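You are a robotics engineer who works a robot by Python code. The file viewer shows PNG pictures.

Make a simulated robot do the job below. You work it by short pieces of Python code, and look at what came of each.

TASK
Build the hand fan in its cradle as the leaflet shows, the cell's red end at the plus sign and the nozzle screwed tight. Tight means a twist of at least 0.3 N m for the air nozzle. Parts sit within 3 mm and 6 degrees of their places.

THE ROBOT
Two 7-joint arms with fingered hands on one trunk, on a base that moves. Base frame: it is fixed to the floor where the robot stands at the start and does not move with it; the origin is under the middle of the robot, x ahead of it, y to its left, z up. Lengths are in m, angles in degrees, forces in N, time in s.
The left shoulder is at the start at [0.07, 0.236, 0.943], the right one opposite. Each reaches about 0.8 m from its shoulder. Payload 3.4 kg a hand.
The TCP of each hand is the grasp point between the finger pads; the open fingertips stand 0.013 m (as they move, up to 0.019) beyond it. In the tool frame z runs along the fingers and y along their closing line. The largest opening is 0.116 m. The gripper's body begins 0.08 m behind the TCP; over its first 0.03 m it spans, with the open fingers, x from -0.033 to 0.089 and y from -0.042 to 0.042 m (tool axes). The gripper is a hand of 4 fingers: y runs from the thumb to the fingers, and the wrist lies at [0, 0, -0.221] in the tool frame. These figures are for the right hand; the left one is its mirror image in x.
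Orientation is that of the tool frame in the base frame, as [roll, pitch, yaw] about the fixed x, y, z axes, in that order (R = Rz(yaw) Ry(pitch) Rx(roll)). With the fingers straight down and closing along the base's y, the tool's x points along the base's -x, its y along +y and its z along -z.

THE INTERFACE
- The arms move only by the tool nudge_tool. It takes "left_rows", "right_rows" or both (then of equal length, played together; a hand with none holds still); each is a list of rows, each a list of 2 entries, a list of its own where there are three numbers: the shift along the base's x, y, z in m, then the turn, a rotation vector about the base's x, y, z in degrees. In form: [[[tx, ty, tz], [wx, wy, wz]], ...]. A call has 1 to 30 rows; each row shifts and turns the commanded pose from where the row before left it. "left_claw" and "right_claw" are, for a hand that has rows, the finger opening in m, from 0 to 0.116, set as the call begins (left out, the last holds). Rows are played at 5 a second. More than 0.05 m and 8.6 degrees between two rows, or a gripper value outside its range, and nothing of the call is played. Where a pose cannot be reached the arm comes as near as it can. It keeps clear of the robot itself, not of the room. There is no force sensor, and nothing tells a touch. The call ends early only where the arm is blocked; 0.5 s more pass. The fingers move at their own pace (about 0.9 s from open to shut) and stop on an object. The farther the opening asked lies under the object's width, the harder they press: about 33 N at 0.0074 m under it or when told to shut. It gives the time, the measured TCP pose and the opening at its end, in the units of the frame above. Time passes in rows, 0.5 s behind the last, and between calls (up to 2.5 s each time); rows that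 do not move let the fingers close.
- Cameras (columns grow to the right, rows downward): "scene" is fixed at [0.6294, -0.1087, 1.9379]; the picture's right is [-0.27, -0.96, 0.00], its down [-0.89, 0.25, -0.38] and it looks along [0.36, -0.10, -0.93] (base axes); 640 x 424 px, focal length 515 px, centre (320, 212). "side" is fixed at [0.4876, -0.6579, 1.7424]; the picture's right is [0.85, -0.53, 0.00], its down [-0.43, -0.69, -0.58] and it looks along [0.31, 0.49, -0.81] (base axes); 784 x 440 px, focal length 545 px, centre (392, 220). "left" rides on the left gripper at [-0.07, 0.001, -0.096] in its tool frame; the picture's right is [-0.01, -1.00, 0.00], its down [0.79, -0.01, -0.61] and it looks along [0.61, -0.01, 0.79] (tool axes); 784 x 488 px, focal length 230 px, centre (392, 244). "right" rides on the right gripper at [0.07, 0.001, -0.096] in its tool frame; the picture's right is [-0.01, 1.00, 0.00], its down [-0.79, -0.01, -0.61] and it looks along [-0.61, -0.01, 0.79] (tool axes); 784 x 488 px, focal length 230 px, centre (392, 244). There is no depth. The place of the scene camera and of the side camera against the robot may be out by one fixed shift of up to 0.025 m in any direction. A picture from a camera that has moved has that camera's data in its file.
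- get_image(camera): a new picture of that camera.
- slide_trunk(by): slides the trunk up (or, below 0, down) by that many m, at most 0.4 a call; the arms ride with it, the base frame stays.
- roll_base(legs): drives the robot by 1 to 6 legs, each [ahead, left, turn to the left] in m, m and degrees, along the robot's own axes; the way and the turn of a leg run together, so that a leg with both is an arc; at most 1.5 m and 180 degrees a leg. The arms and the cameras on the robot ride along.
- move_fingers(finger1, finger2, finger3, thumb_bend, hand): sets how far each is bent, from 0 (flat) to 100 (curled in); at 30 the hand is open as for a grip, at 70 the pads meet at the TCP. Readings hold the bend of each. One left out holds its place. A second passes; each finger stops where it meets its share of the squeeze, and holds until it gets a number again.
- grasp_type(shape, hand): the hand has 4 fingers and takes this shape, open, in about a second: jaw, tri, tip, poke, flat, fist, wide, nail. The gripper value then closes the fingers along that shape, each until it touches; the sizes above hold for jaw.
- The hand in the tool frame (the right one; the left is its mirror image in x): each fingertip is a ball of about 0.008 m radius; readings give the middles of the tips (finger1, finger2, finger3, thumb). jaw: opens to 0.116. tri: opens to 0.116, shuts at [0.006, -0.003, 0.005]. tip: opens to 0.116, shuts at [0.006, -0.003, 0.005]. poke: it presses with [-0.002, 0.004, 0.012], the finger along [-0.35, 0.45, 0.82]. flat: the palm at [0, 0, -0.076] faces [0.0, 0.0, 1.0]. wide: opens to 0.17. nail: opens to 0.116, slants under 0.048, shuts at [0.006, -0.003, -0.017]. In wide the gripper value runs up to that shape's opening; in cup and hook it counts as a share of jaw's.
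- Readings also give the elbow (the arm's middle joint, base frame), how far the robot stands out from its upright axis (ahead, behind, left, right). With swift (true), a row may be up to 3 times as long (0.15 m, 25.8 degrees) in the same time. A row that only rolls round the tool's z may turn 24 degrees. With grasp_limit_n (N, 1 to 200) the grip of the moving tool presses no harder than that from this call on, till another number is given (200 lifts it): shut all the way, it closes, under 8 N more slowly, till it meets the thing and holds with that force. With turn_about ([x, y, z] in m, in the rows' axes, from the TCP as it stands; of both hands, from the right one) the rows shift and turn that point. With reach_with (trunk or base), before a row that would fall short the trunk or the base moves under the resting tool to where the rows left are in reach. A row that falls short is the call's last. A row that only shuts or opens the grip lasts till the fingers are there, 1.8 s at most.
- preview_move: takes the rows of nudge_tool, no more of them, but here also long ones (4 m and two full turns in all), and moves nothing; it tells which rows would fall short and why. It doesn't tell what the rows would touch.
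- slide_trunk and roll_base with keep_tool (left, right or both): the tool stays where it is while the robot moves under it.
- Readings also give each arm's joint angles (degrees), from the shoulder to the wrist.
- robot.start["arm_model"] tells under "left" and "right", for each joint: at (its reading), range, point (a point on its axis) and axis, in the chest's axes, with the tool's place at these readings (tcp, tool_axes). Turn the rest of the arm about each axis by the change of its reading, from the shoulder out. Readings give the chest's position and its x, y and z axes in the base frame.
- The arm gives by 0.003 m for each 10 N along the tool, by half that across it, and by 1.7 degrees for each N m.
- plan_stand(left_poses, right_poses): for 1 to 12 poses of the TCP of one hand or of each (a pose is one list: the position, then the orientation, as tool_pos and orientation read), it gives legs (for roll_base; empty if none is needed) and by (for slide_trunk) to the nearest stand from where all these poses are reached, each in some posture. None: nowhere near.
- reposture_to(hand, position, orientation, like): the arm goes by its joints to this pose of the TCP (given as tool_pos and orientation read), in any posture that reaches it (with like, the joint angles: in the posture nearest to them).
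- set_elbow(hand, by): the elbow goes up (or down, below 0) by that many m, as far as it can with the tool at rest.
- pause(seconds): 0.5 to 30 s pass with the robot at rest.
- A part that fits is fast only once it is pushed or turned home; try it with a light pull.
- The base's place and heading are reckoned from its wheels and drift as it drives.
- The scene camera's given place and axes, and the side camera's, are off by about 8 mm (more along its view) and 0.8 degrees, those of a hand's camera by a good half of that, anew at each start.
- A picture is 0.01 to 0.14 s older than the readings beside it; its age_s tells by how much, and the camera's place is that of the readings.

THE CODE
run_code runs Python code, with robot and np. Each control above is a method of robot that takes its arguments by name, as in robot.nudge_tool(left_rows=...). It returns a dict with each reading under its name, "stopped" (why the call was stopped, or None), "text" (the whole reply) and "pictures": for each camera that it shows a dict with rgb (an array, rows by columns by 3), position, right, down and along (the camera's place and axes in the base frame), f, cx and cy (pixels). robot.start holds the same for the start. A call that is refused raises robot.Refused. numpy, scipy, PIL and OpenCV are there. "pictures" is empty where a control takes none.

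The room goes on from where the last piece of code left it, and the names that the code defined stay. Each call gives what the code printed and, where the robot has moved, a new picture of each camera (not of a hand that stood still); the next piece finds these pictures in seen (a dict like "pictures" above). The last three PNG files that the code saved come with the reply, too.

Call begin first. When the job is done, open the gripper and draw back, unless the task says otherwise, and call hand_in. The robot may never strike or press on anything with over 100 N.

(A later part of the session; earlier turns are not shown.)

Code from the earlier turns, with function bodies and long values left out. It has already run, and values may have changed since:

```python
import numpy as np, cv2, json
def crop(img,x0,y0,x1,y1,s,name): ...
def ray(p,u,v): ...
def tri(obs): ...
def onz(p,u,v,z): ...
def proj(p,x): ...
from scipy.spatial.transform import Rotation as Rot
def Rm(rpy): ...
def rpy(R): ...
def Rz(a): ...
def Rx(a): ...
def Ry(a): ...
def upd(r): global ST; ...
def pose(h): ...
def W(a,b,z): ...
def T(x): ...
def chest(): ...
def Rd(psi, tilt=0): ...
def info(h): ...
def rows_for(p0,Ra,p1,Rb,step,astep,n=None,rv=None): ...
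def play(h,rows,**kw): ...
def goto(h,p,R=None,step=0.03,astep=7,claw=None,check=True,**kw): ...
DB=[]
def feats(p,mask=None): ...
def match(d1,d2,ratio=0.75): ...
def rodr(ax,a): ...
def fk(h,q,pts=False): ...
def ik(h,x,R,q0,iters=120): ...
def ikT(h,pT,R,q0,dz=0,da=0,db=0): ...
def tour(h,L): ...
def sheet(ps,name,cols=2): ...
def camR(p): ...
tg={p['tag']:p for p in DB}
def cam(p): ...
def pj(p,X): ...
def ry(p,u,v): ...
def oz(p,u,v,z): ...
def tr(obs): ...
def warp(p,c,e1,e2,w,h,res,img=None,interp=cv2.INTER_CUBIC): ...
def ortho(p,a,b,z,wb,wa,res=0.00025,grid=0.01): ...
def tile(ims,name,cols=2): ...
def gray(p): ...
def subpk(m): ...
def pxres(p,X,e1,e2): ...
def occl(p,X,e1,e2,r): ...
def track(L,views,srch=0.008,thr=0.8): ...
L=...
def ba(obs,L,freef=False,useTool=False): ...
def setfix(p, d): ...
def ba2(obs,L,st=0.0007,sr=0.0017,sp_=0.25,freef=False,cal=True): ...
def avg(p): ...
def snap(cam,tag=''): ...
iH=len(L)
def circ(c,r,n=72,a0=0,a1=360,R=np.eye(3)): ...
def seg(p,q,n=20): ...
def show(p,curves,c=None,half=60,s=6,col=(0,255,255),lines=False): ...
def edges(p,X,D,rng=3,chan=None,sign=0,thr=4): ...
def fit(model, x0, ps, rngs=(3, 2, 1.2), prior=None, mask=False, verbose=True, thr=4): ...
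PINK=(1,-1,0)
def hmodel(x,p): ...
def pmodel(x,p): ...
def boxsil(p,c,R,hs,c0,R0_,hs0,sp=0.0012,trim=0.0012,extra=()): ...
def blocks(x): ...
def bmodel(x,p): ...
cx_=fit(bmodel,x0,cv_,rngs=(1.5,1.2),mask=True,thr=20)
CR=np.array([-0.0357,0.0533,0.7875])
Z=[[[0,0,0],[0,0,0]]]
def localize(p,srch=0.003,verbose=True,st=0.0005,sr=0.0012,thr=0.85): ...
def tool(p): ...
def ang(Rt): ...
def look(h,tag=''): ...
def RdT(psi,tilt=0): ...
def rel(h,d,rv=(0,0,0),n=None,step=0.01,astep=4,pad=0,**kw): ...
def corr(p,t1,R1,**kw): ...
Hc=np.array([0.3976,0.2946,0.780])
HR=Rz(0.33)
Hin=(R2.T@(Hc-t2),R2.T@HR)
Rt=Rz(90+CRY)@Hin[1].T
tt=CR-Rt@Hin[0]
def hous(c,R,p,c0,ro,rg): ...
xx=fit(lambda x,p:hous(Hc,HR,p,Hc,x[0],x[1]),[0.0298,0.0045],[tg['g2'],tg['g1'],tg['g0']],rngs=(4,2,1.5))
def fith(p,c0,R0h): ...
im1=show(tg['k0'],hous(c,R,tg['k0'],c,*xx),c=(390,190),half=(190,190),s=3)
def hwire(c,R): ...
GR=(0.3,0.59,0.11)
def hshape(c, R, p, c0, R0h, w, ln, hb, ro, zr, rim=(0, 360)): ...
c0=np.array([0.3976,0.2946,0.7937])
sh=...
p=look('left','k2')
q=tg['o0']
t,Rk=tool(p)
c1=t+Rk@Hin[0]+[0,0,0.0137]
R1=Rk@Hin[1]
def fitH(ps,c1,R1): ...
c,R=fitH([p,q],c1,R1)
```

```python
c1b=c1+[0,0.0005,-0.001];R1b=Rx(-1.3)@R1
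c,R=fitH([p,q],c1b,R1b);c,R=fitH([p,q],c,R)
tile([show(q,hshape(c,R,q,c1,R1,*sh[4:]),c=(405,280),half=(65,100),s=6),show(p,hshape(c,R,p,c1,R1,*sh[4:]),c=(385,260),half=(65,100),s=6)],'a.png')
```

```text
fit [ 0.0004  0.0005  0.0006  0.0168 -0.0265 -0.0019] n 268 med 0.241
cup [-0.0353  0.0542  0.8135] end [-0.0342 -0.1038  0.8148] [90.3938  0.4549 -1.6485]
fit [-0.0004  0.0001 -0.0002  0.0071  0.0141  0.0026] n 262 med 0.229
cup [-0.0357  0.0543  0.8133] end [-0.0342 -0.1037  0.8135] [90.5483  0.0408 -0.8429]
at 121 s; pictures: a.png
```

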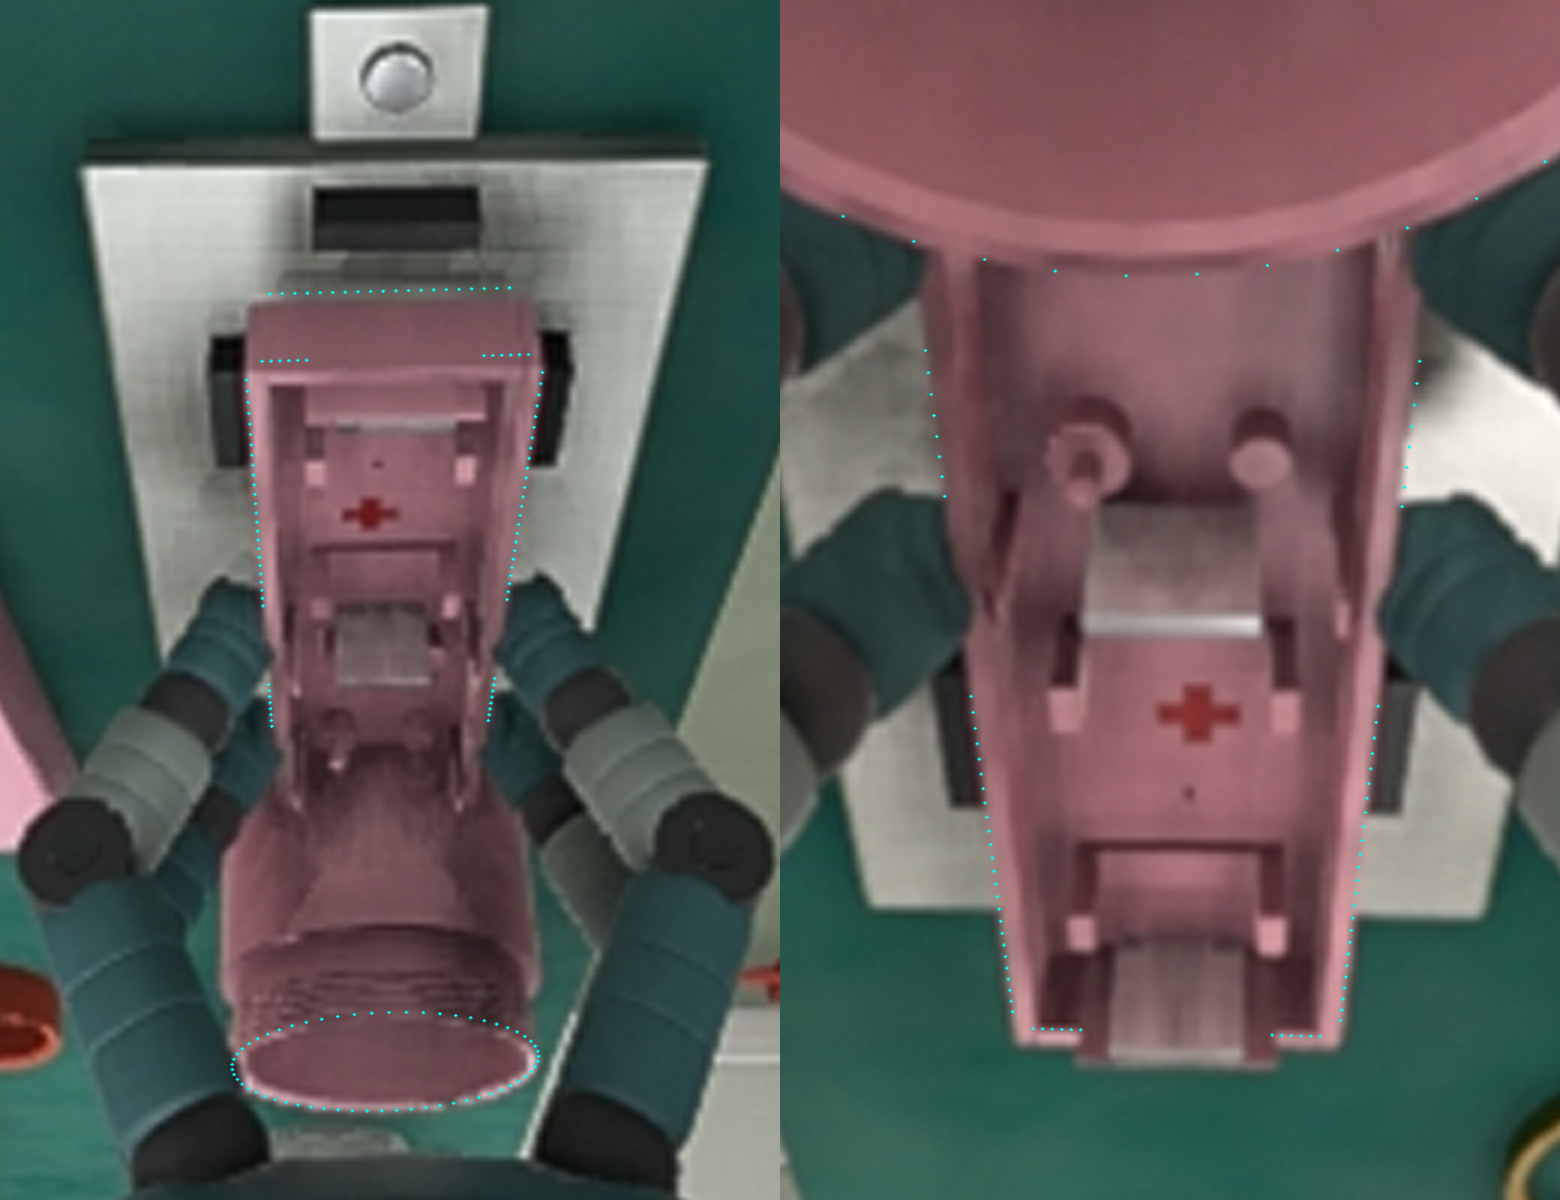

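```python
print(tr([(q,381.25,241.75),(p,413.4,334.9)]))
print(tr([(q,430.4,241.25),(p,358.9,334.4)]))
print('plus',tr([(q,401.9,265.75),(p,389.75,279.1)]))
print('plus in housing',HR.T@(L[iH+4][0]-[0.3978,0.2947,0.7932]))
print('pin base',tr([(q,340+336/6,180+724/6),(p,320+(1260-780)/6,160+462/6)]))
```

```text
(array([-0.014 , -0.1041,  0.8154]), array([0.0002, 0.0002]))
(array([-0.0541, -0.1044,  0.8156]), array([0.0003, 0.0003]))
plus (array([-0.0324, -0.0574,  0.8039]), array([0.0001, 0.0001]))
plus in housing [-0.1102 -0.0018 -0.0111]
pin base (array([-0.0272, -0.0132,  0.8176]), array([0.0005, 0.0005]))
at 121 s; pictures: none, as the robot has not moved
```

```python
t0,Ra=tool(p);hc=np.array([-0.0356,0.0536,0.8135]);hR=Rx(-0.7)@Rz(90.58)
Hin=(Ra.T@(hc-t0),Ra.T@hR)
def hstate(p):
    t,Rk=tool(p);c=t+Rk@Hin[0];R=Rk@Hin[1];print('cup',c,'end',c+R@[-0.158,0,0],Rot.from_matrix(R).as_euler('ZYX',degrees=True).round(2));return c,R
Rt=Rz(90.25)@Hin[1].T;tt=CR+[0,0,0.0132]-Rt@Hin[0]
corr(p,tt+[0,0,0.009],Rt,n=2,pad=1);p=look('left','k3');hstate(p)
```

```text
loc k3 n 10 med 0.15 d [-0.12  0.26 -0.24] [-0.09  0.02  0.05] sd [0.14 0.11 0.13]
left tool [-0.035  -0.0135  0.8103] [90.3  -0.85  0.46] w 0.0356
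cup [-0.0355  0.054   0.8105] end [-0.035 -0.104  0.81 ] [90.19 -0.16  0.33]
at 122 s; pictures: scene, left, side
```

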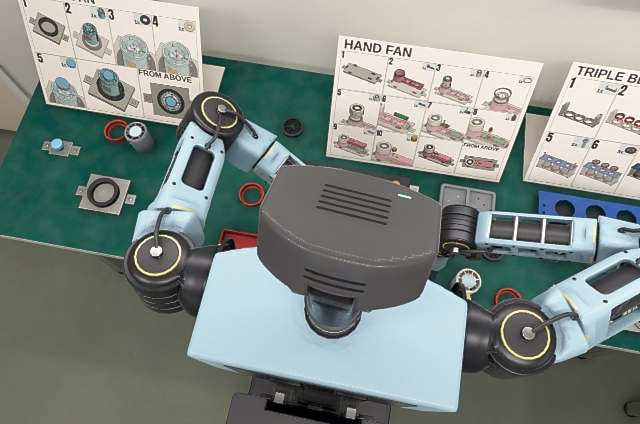

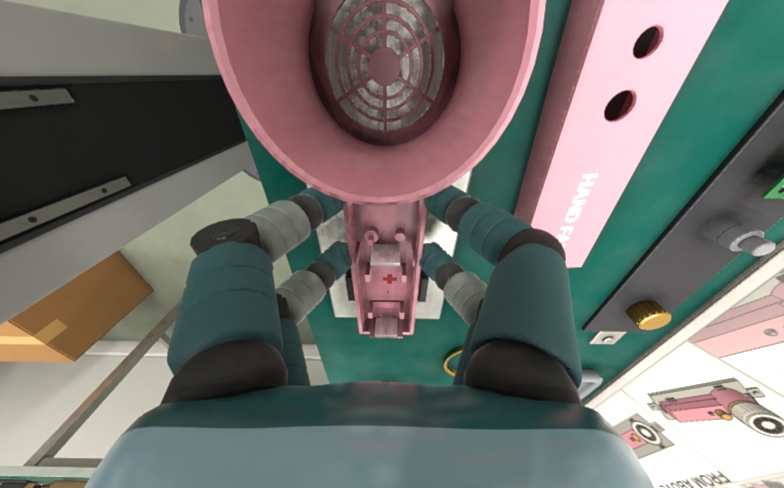

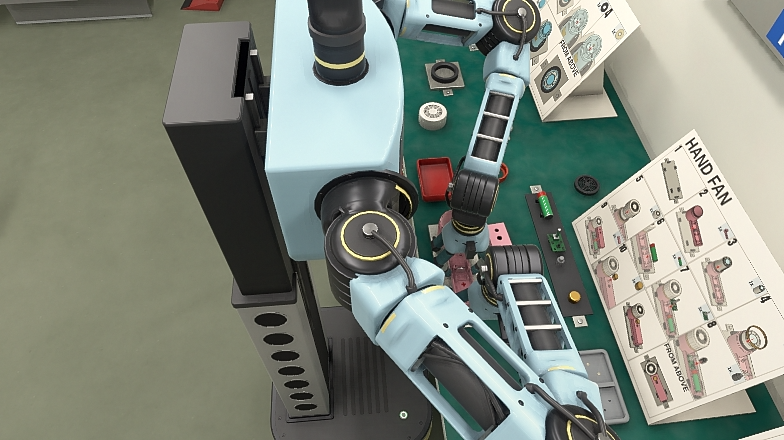

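```python
rel('left',[0,-0.0006,-0.0055],n=3,pad=1);p=look('left','k4');hstate(p)
c,R=hstate(p)
if c[2]<0.806:
    rel('left',[CR[0]-c[0],0,0.8002-c[2]],n=3,pad=1);p=look('left','k5');hstate(p)
q=look('right','o1')
c,R=CR+[0,0,0.0132],Rz(90.25)
tile([show(q,hshape(c,R,q,c,R,*sh[4:]),c=(405,260),half=(65,100),s=6),show(p,hshape(c,R,p,c,R,*sh[4:]),c=(385,260),half=(65,100),s=6)],'a.png')
```

```text
loc k4 n 10 med 0.09 d [0.32 0.26 0.05] [-0.05 -0.07  0.02] sd [0.13 0.11 0.12]
left tool [-0.0354 -0.0147  0.8051] [90.21 -0.93  0.43] w 0.0357
cup [-0.0359  0.0528  0.8054] end [-0.0356 -0.1052  0.8048] [90.09 -0.24  0.31]
cup [-0.0359  0.0528  0.8054] end [-0.0356 -0.1052  0.8048] [90.09 -0.24  0.31]
loc k5 n 10 med 0.19 d [ 0.73  0.09 -1.08] [ 0.01 -0.02 -0.04] sd [0.14 0.11 0.12]
left tool [-0.0349 -0.0151  0.8015] [90.23 -0.84  0.38] w 0.0358
cup [-0.0354  0.0524  0.8017] end [-0.0351 -0.1056  0.8013] [90.11 -0.15  0.26]
loc o1 n 20 med 0.18 d [-0.58 -0.34  0.39] [-0.07  0.06 -0.03] sd [0.16 0.16 0.17]
right tool [-0.0213 -0.1578  0.8693] [89.96 -9.82  0.15] w 0.1157
at 123 s; pictures: scene, left, side, a.png
```

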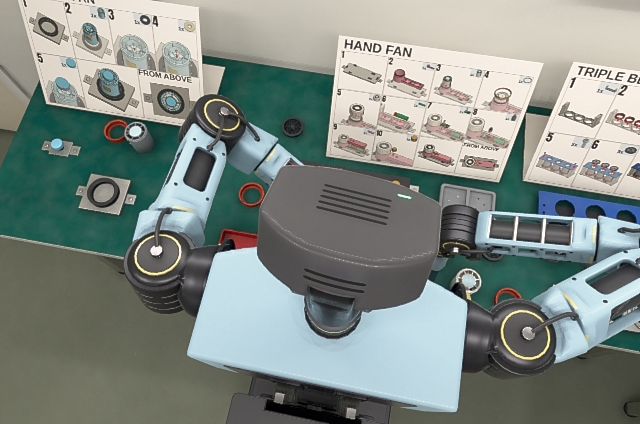

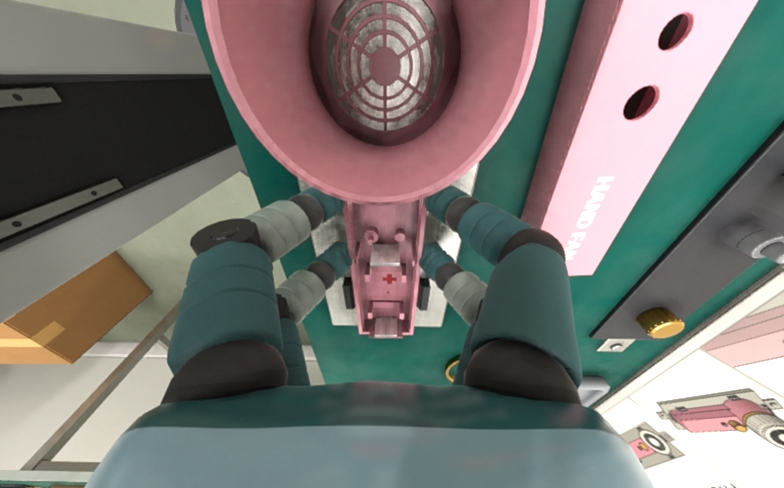

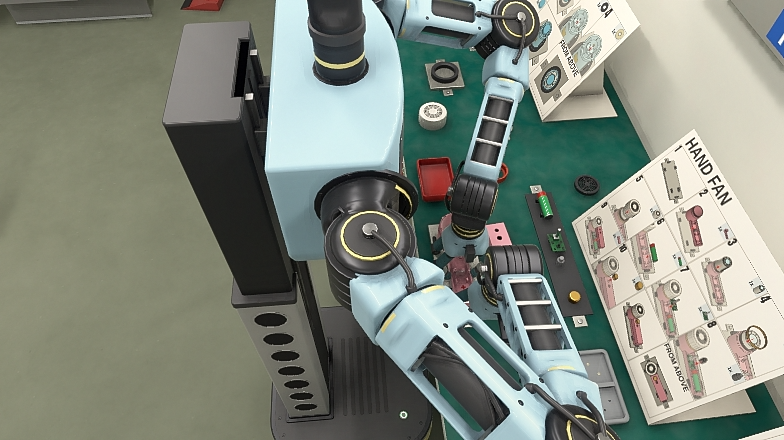

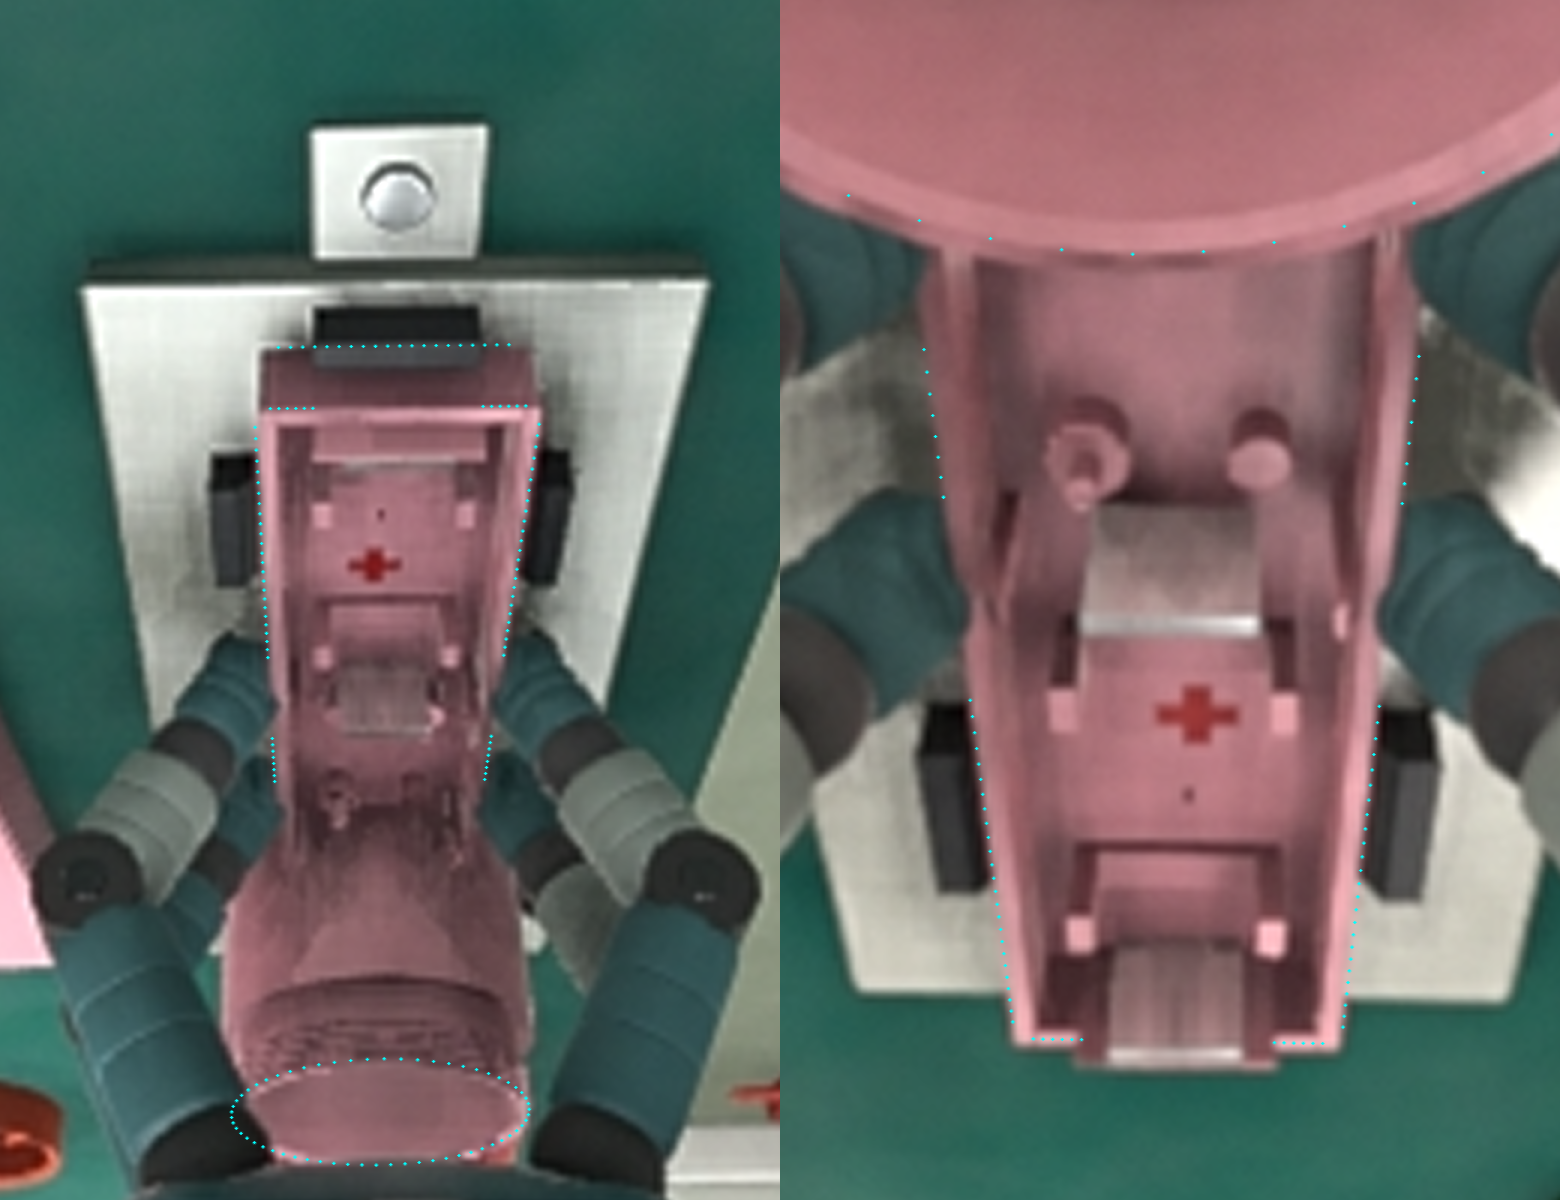

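```python
rel('left',[0,0.0004,-0.002],n=2,pad=1);p=look('left','k6');hstate(p)
play('left',Z*4,left_claw=0.06)
rel('left',[0,0,0.05],step=0.012);p=look('left','k7')
goto('left',W(-0.01,0.12,0.95),Rd(90));p2=look('left','k8')
tour('right',[(-0.03,-0.06,0.87,90,-10,'')]);q=look('right','o2')
tile([show(q,hshape(c,R,q,c,R,*sh[4:]),c=c+[0,-0.06,0],half=(80,130),s=5),show(p2,hshape(c,R,p2,c,R,*sh[4:]),c=c+[0,-0.06,0],half=(80,130),s=5)],'a.png')
```

```text
loc k6 n 9 med 0.23 d [ 0.51  0.27 -0.45] [ 0.01 -0.   -0.06] sd [0.14 0.11 0.12]
left tool [-0.0347 -0.015   0.801 ] [90.14 -0.6   0.29] w 0.0357
cup [-0.0351  0.0525  0.8009] end [-0.035  -0.1055  0.8012] [90.02  0.09  0.17]
loc k7 n 20 med 0.12 d [-0.22  0.9  -0.39] [-0.04 -0.06 -0.01] sd [0.11 0.1  0.14]
left tool [-0.0354 -0.0145  0.8474] [90.21 -0.91  0.45] w 0.0595
loc k8 n 40 med 0.12 d [-0.11  0.41 -0.03] [-0.06  0.01 -0.04] sd [0.17 0.14 0.15]
left tool [-0.0097  0.1151  0.9473] [90.23  0.02 -0.18] w 0.0594
right T [-0.0312 -0.0588  0.8717] rot zyx [89.7  9.9 -0.2] w 0.1157 q [84.7, 15.5, -113.1, 124.7, -105.3, 82.5, 112.0] elbowT [ 0.052 -0.297  1.186]
loc o2 n 12 med 0.24 d [-0.04 -0.1  -0.52] [-0.    0.04  0.04] sd [0.14 0.13 0.16]
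right tool [-0.0308 -0.0589  0.8715] [89.77  9.87 -0.26] w 0.1157
at 132 s; pictures: scene, right, left, side, a.png
```

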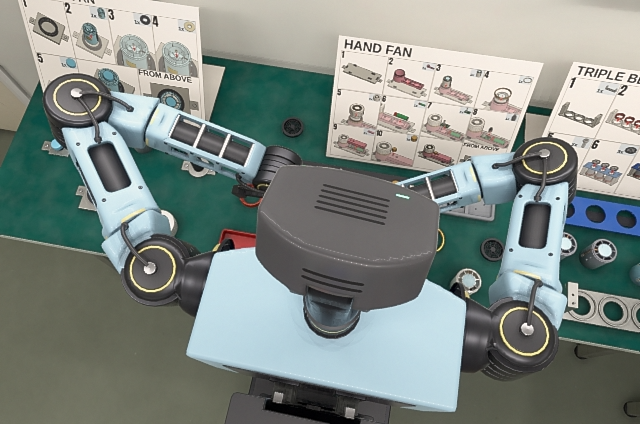

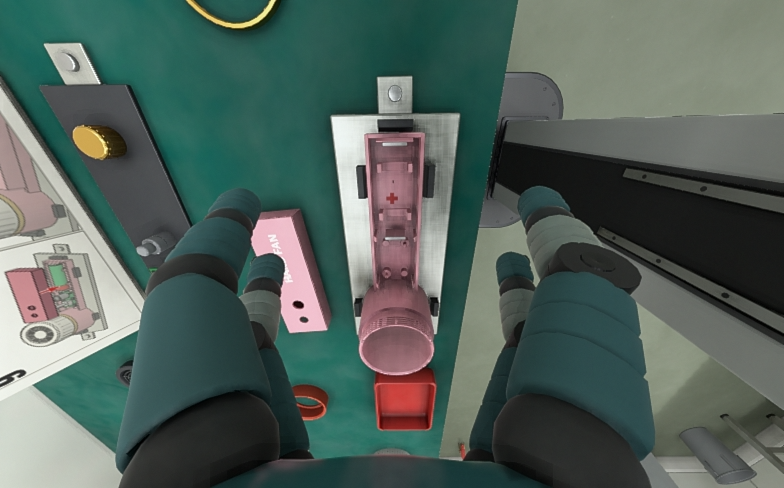

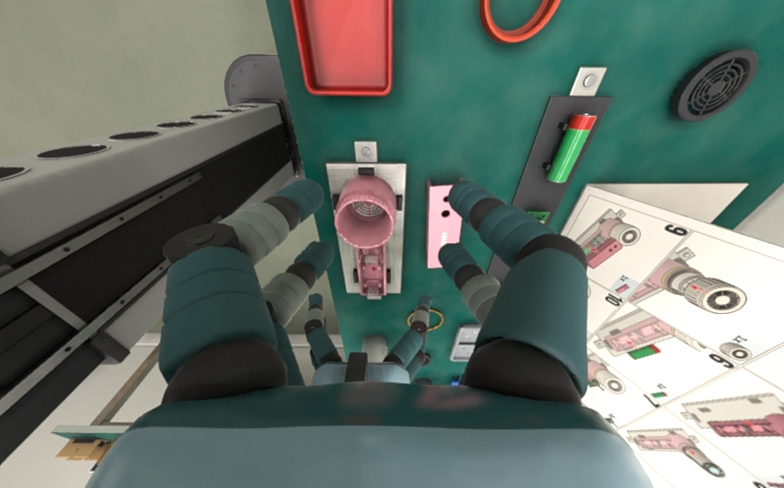

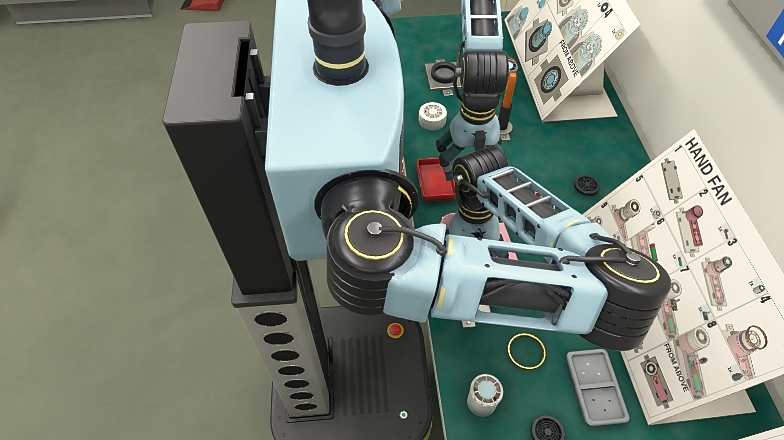

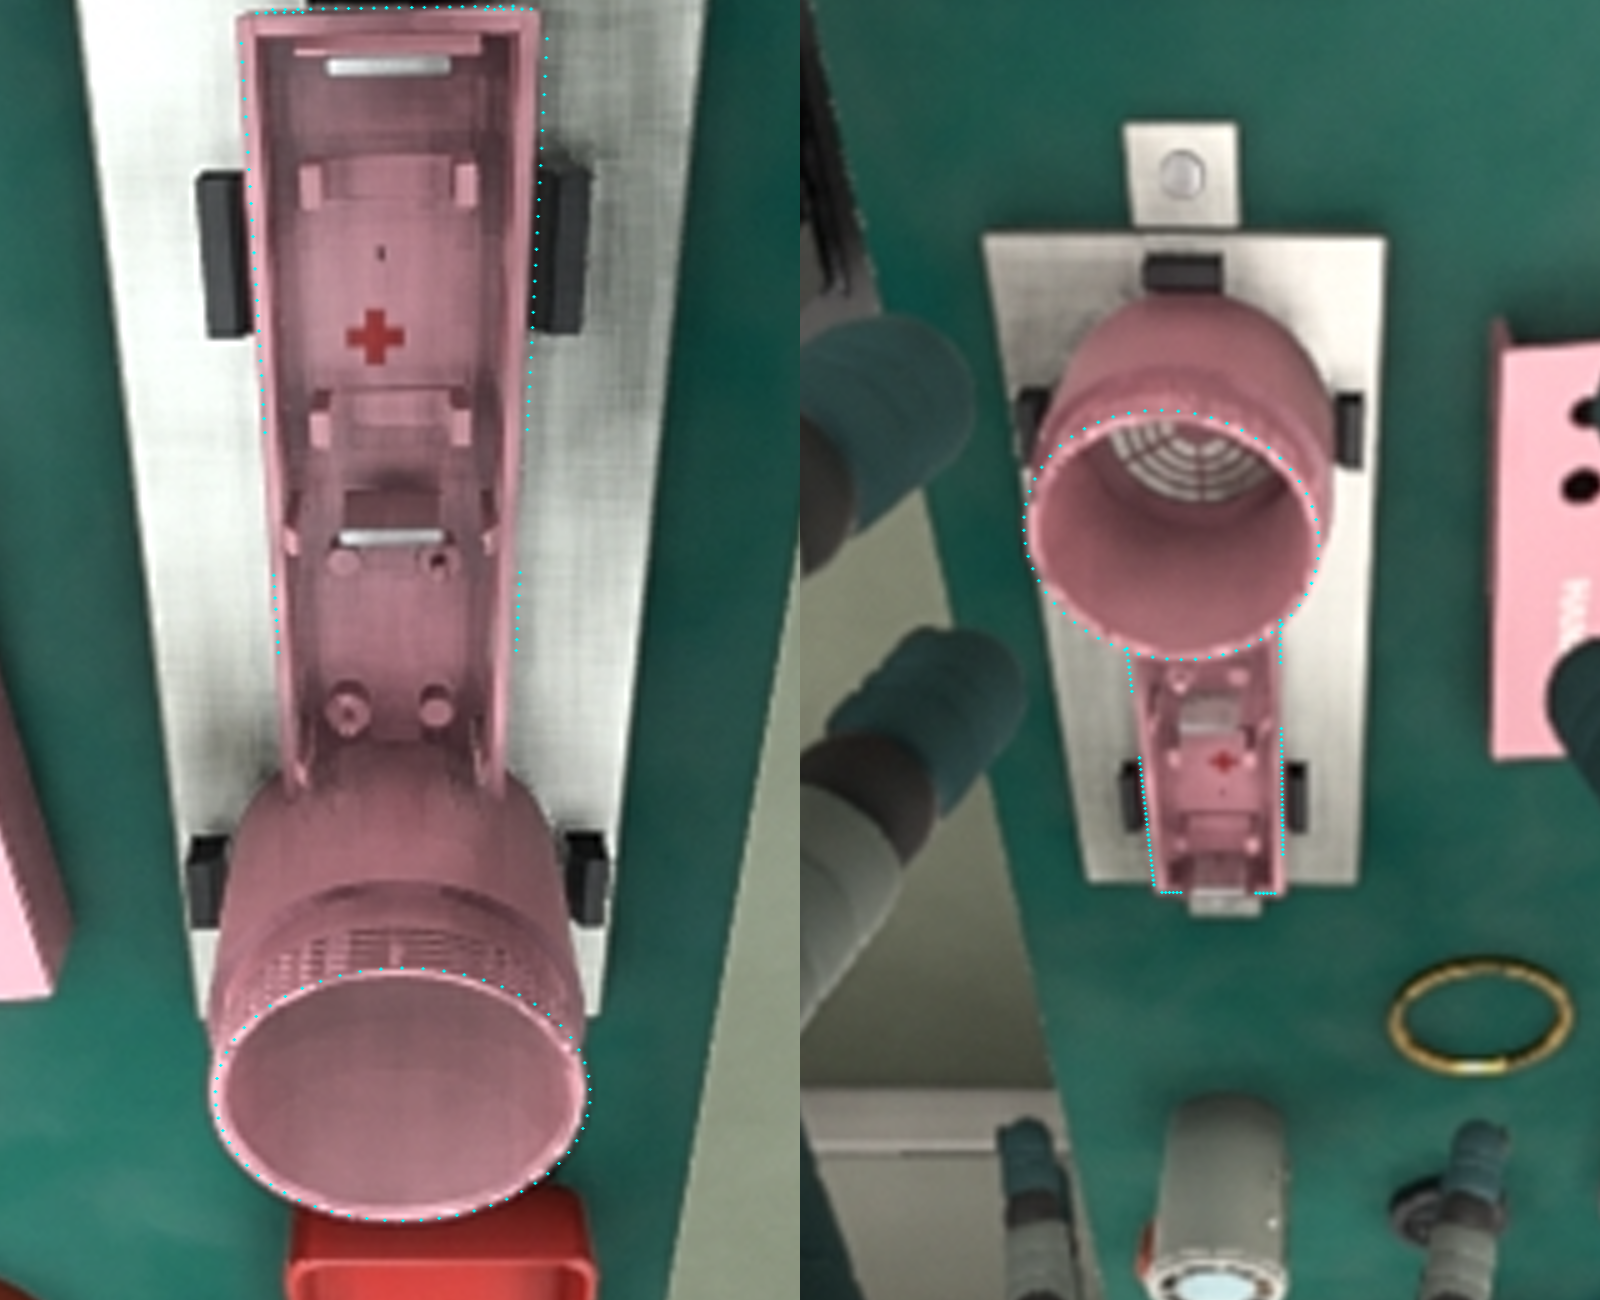

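```python
tour('right',[(0.02,-0.12,0.95,90,0,'')])
r=upd(robot.slide_trunk(by=0.08,keep_tool='both'));info('right');info('left')
n0=len(DB)
for a,b,z,psi,tl,t_ in [(0.04,-0.24,0.93,150,0,'m0'),(0.03,-0.29,0.92,180,0,'m1'),(-0.01,-0.30,0.93,110,-10,'m2')]:
    r=goto('right',W(a,b,z),Rd(psi,tl));info('right');look('right',t_)
sheet(DB[n0:],'a.png')
```

```text
right T [ 0.0197 -0.1198  0.949 ] rot zyx [90.2  0.2 -0.2] w 0.1157 q [94.8, 43.6, -105.9, 136.0, -97.0, 78.8, 91.8] elbowT [-0.003 -0.42   1.233]
right T [ 0.0197 -0.1211  0.9478] rot zyx [90.2  0.3 -0.1] w 0.1157 q [86.3, 40.1, -114.7, 130.0, -110.6, 71.8, 93.1] elbowT [ 0.005 -0.408  1.276]
left T [-0.009   0.1151  0.9471] rot zyx [90.3 -0.1  0. ] w 0.0594 q [90.4, 43.9, -122.0, 137.5, -114.6, 69.1, 99.1] elbowT [0.005 0.397 1.289]
right T [ 0.0418 -0.2404  0.9325] rot zyx [149.9  -0.4  -0.3] w 0.1157 q [90.3, 64.5, -123.9, 129.6, -112.8, 64.2, 9.8] elbowT [-0.081 -0.486  1.294]
loc m0 n 8 med 0.15 d [-0.45  0.53 -0.21] [ 0.01  0.07 -0.15] sd [0.25 0.22 0.22]
right tool [ 0.0398 -0.2396  0.9317] [149.8   -0.41  -0.32] w 0.1157
right T [ 0.0279 -0.2901  0.9182] rot zyx [179.9   0.    0.1] w 0.1157 q [92.1, 75.0, -127.9, 130.4, -114.8, 63.2, -29.3] elbowT [-0.128 -0.509  1.287]
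loc m1 n 3 med 0.15 d [ 0.08  0.51 -0.19] [-0.02  0.   -0.03] sd [0.27 0.22 0.33]
right tool [ 0.0273 -0.2887  0.9181] [179.87  -0.06   0.05] w 0.1157
right T [-0.0093 -0.3     0.931 ] rot zyx [110.   10.4   0.2] w 0.1157 q [84.0, 78.4, -123.3, 141.4, -130.0, 75.9, 51.5] elbowT [-0.139 -0.51   1.278]
loc m2 n 25 med 0.12 d [ 0.49  0.43 -0.14] [ 0.01  0.04 -0.01] sd [0.25 0.17 0.17]
right tool [-0.0097 -0.2989  0.9303] [110.08  10.32   0.25] w 0.1157
at 141 s; pictures: scene, right, side, a.png
```

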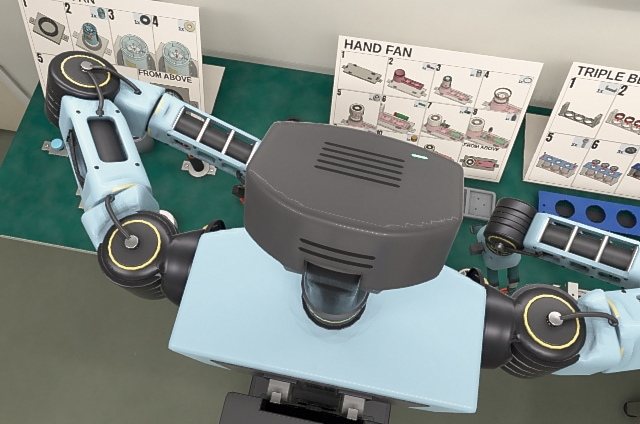

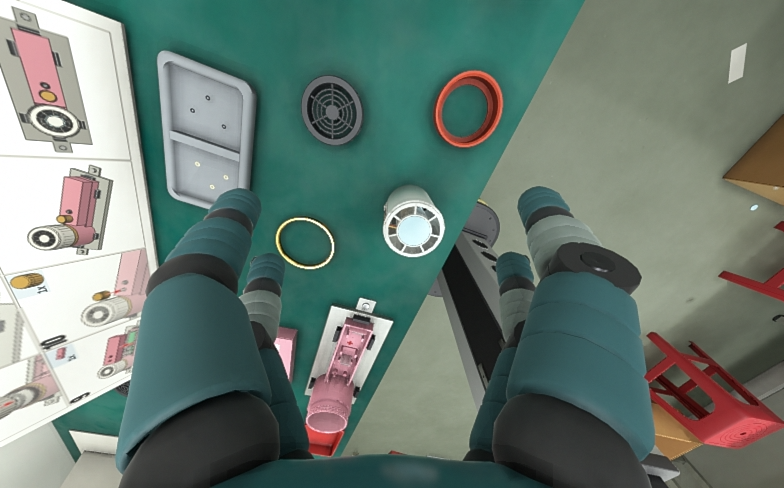

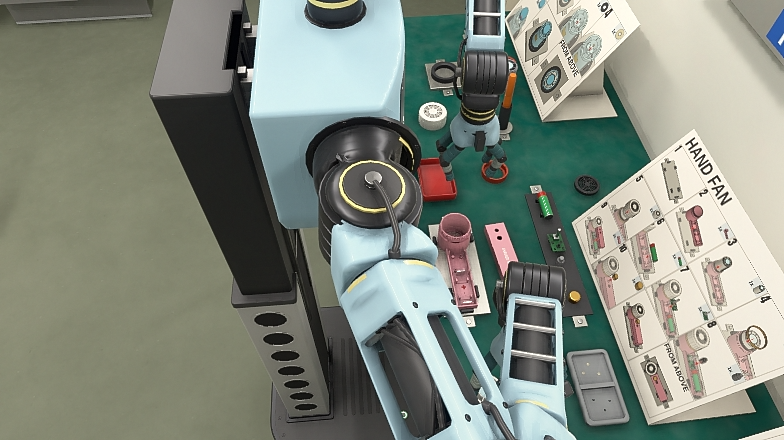

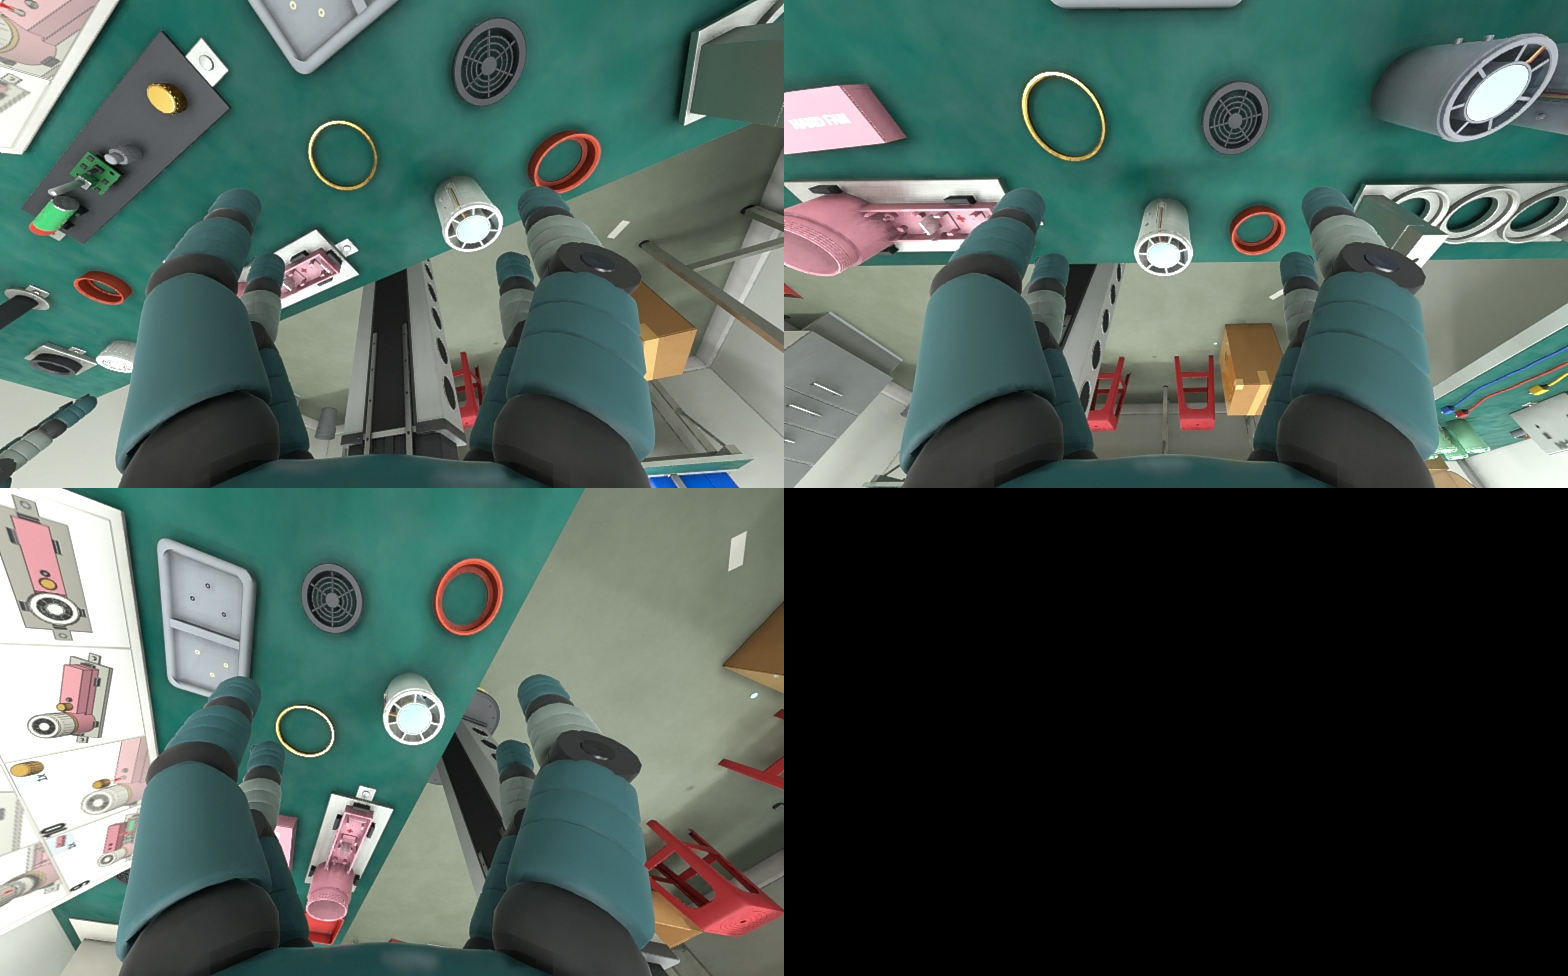

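```python
ms=[tg[t] for t in['m0','m1','m2','c9']]
x,e=tr([(ms[0],472,228),(ms[1],1163-784,255),(ms[2],413,231),(ms[3],483,147)]);print(x,e)
mo=fit(lambda x,p:[(*circ(x[:3],x[3],90),GR)],[*x,0.0245],ms,rngs=(3,2,1.2))
mh=fit(lambda x,p:[(*circ(x[:3],x[3],90),GR)],[*x,0.0135],ms,rngs=(3,2,1.2))
tile([show(p,[circ(mo[:3],mo[3],40),circ([*mo[:2],0.7805],mo[3],40)],half=50,s=7) for p in ms],'a.png')
rs=[tg[t] for t in['m0','m1','m2','c0','o0','c7']]
tile([ortho(p,0.057,-0.199,0.785,0.09,0.09,0.00018,0.01) for p in rs],'b.png',3)
```

```text
[-0.0393 -0.2778  0.8453] [0.0013 0.0003 0.0007 0.0019]
fit [-0.0399 -0.2767  0.8467  0.0238] n 281 med 0.273
fit [-0.0392 -0.2785  0.8469  0.0153] n 359 med 0.122
at 141 s; pictures: a.png, b.png
```

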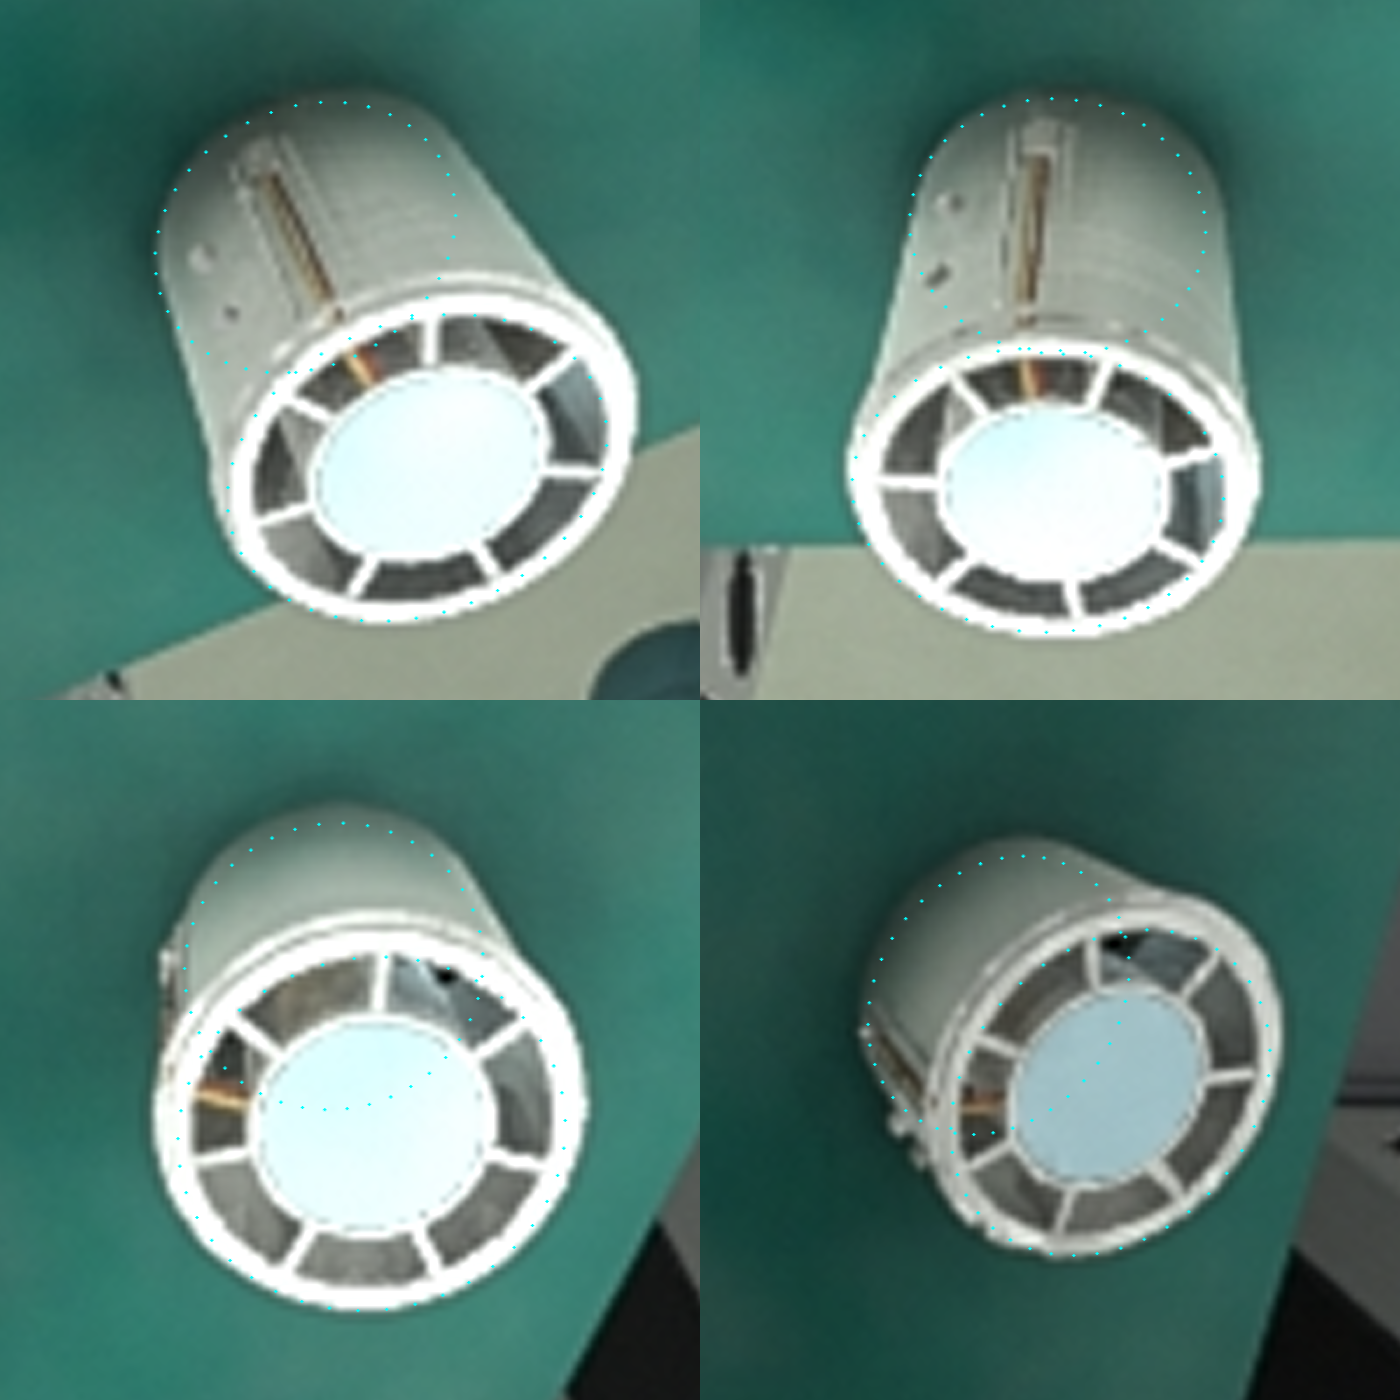

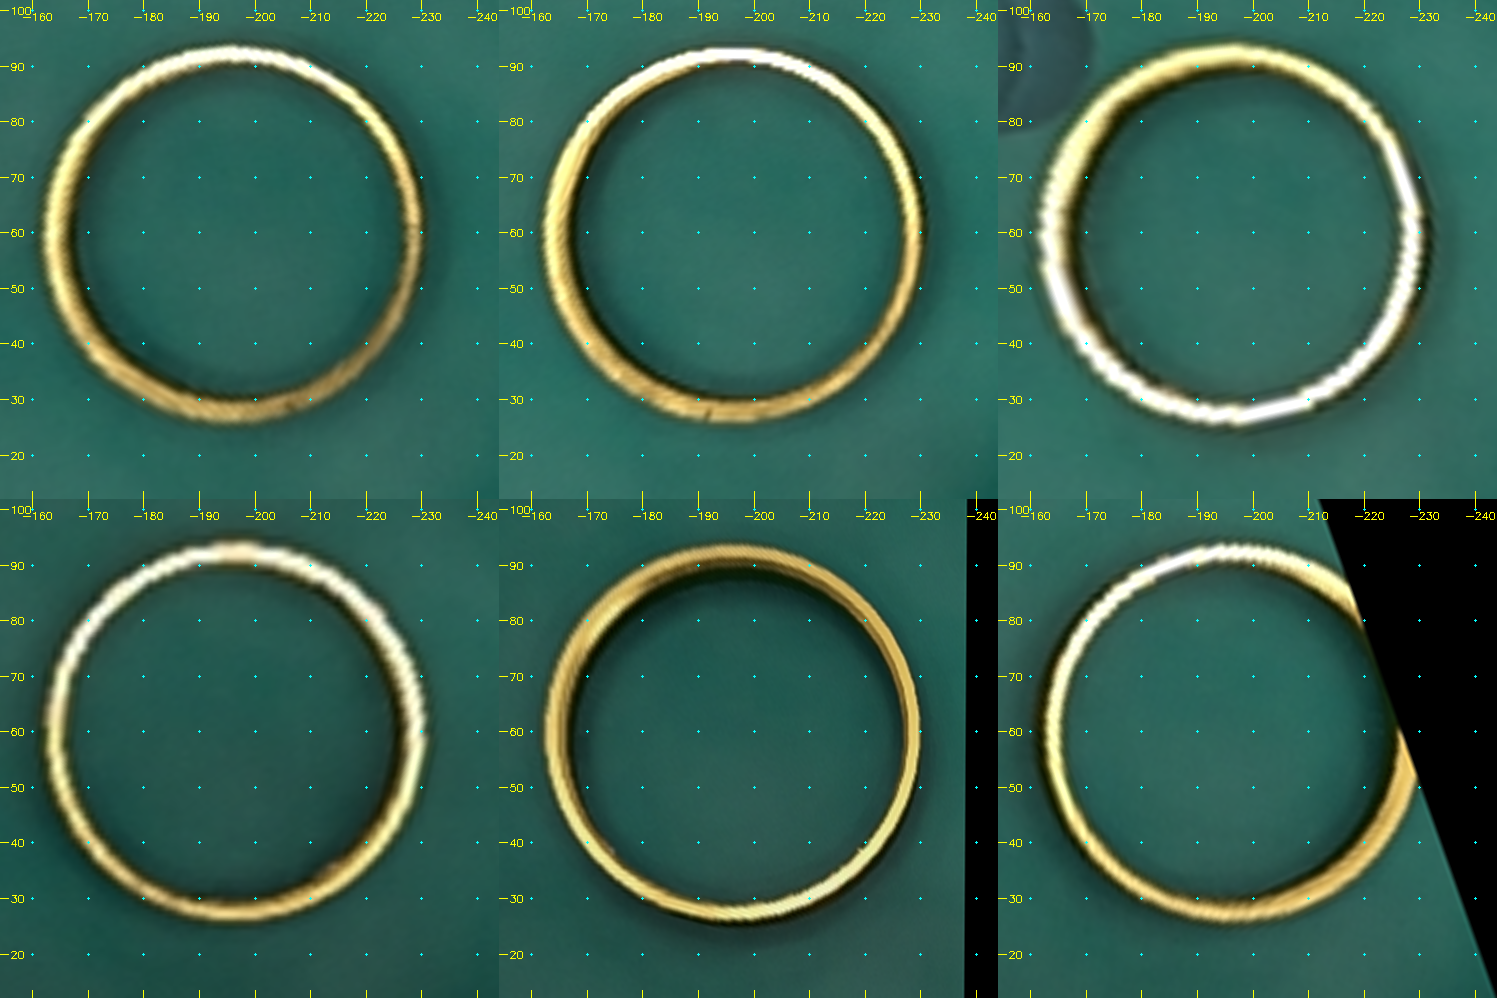

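```python
tile([ortho(p,mh[0],mh[1],mh[2],0.07,0.07,0.0001,0.01) for p in ms[:3]]+[show(ms[1],[seg([mh[0]+0.026*np.cos(np.radians(a)),mh[1]+0.026*np.sin(np.radians(a)),0.80],[mh[0]+0.026*np.cos(np.radians(a)),mh[1]+0.026*np.sin(np.radians(a)),0.845],8) for a in(0,10,20)],half=35,s=10)],'a.png')
```

```text
at 141 s; pictures: a.png
```

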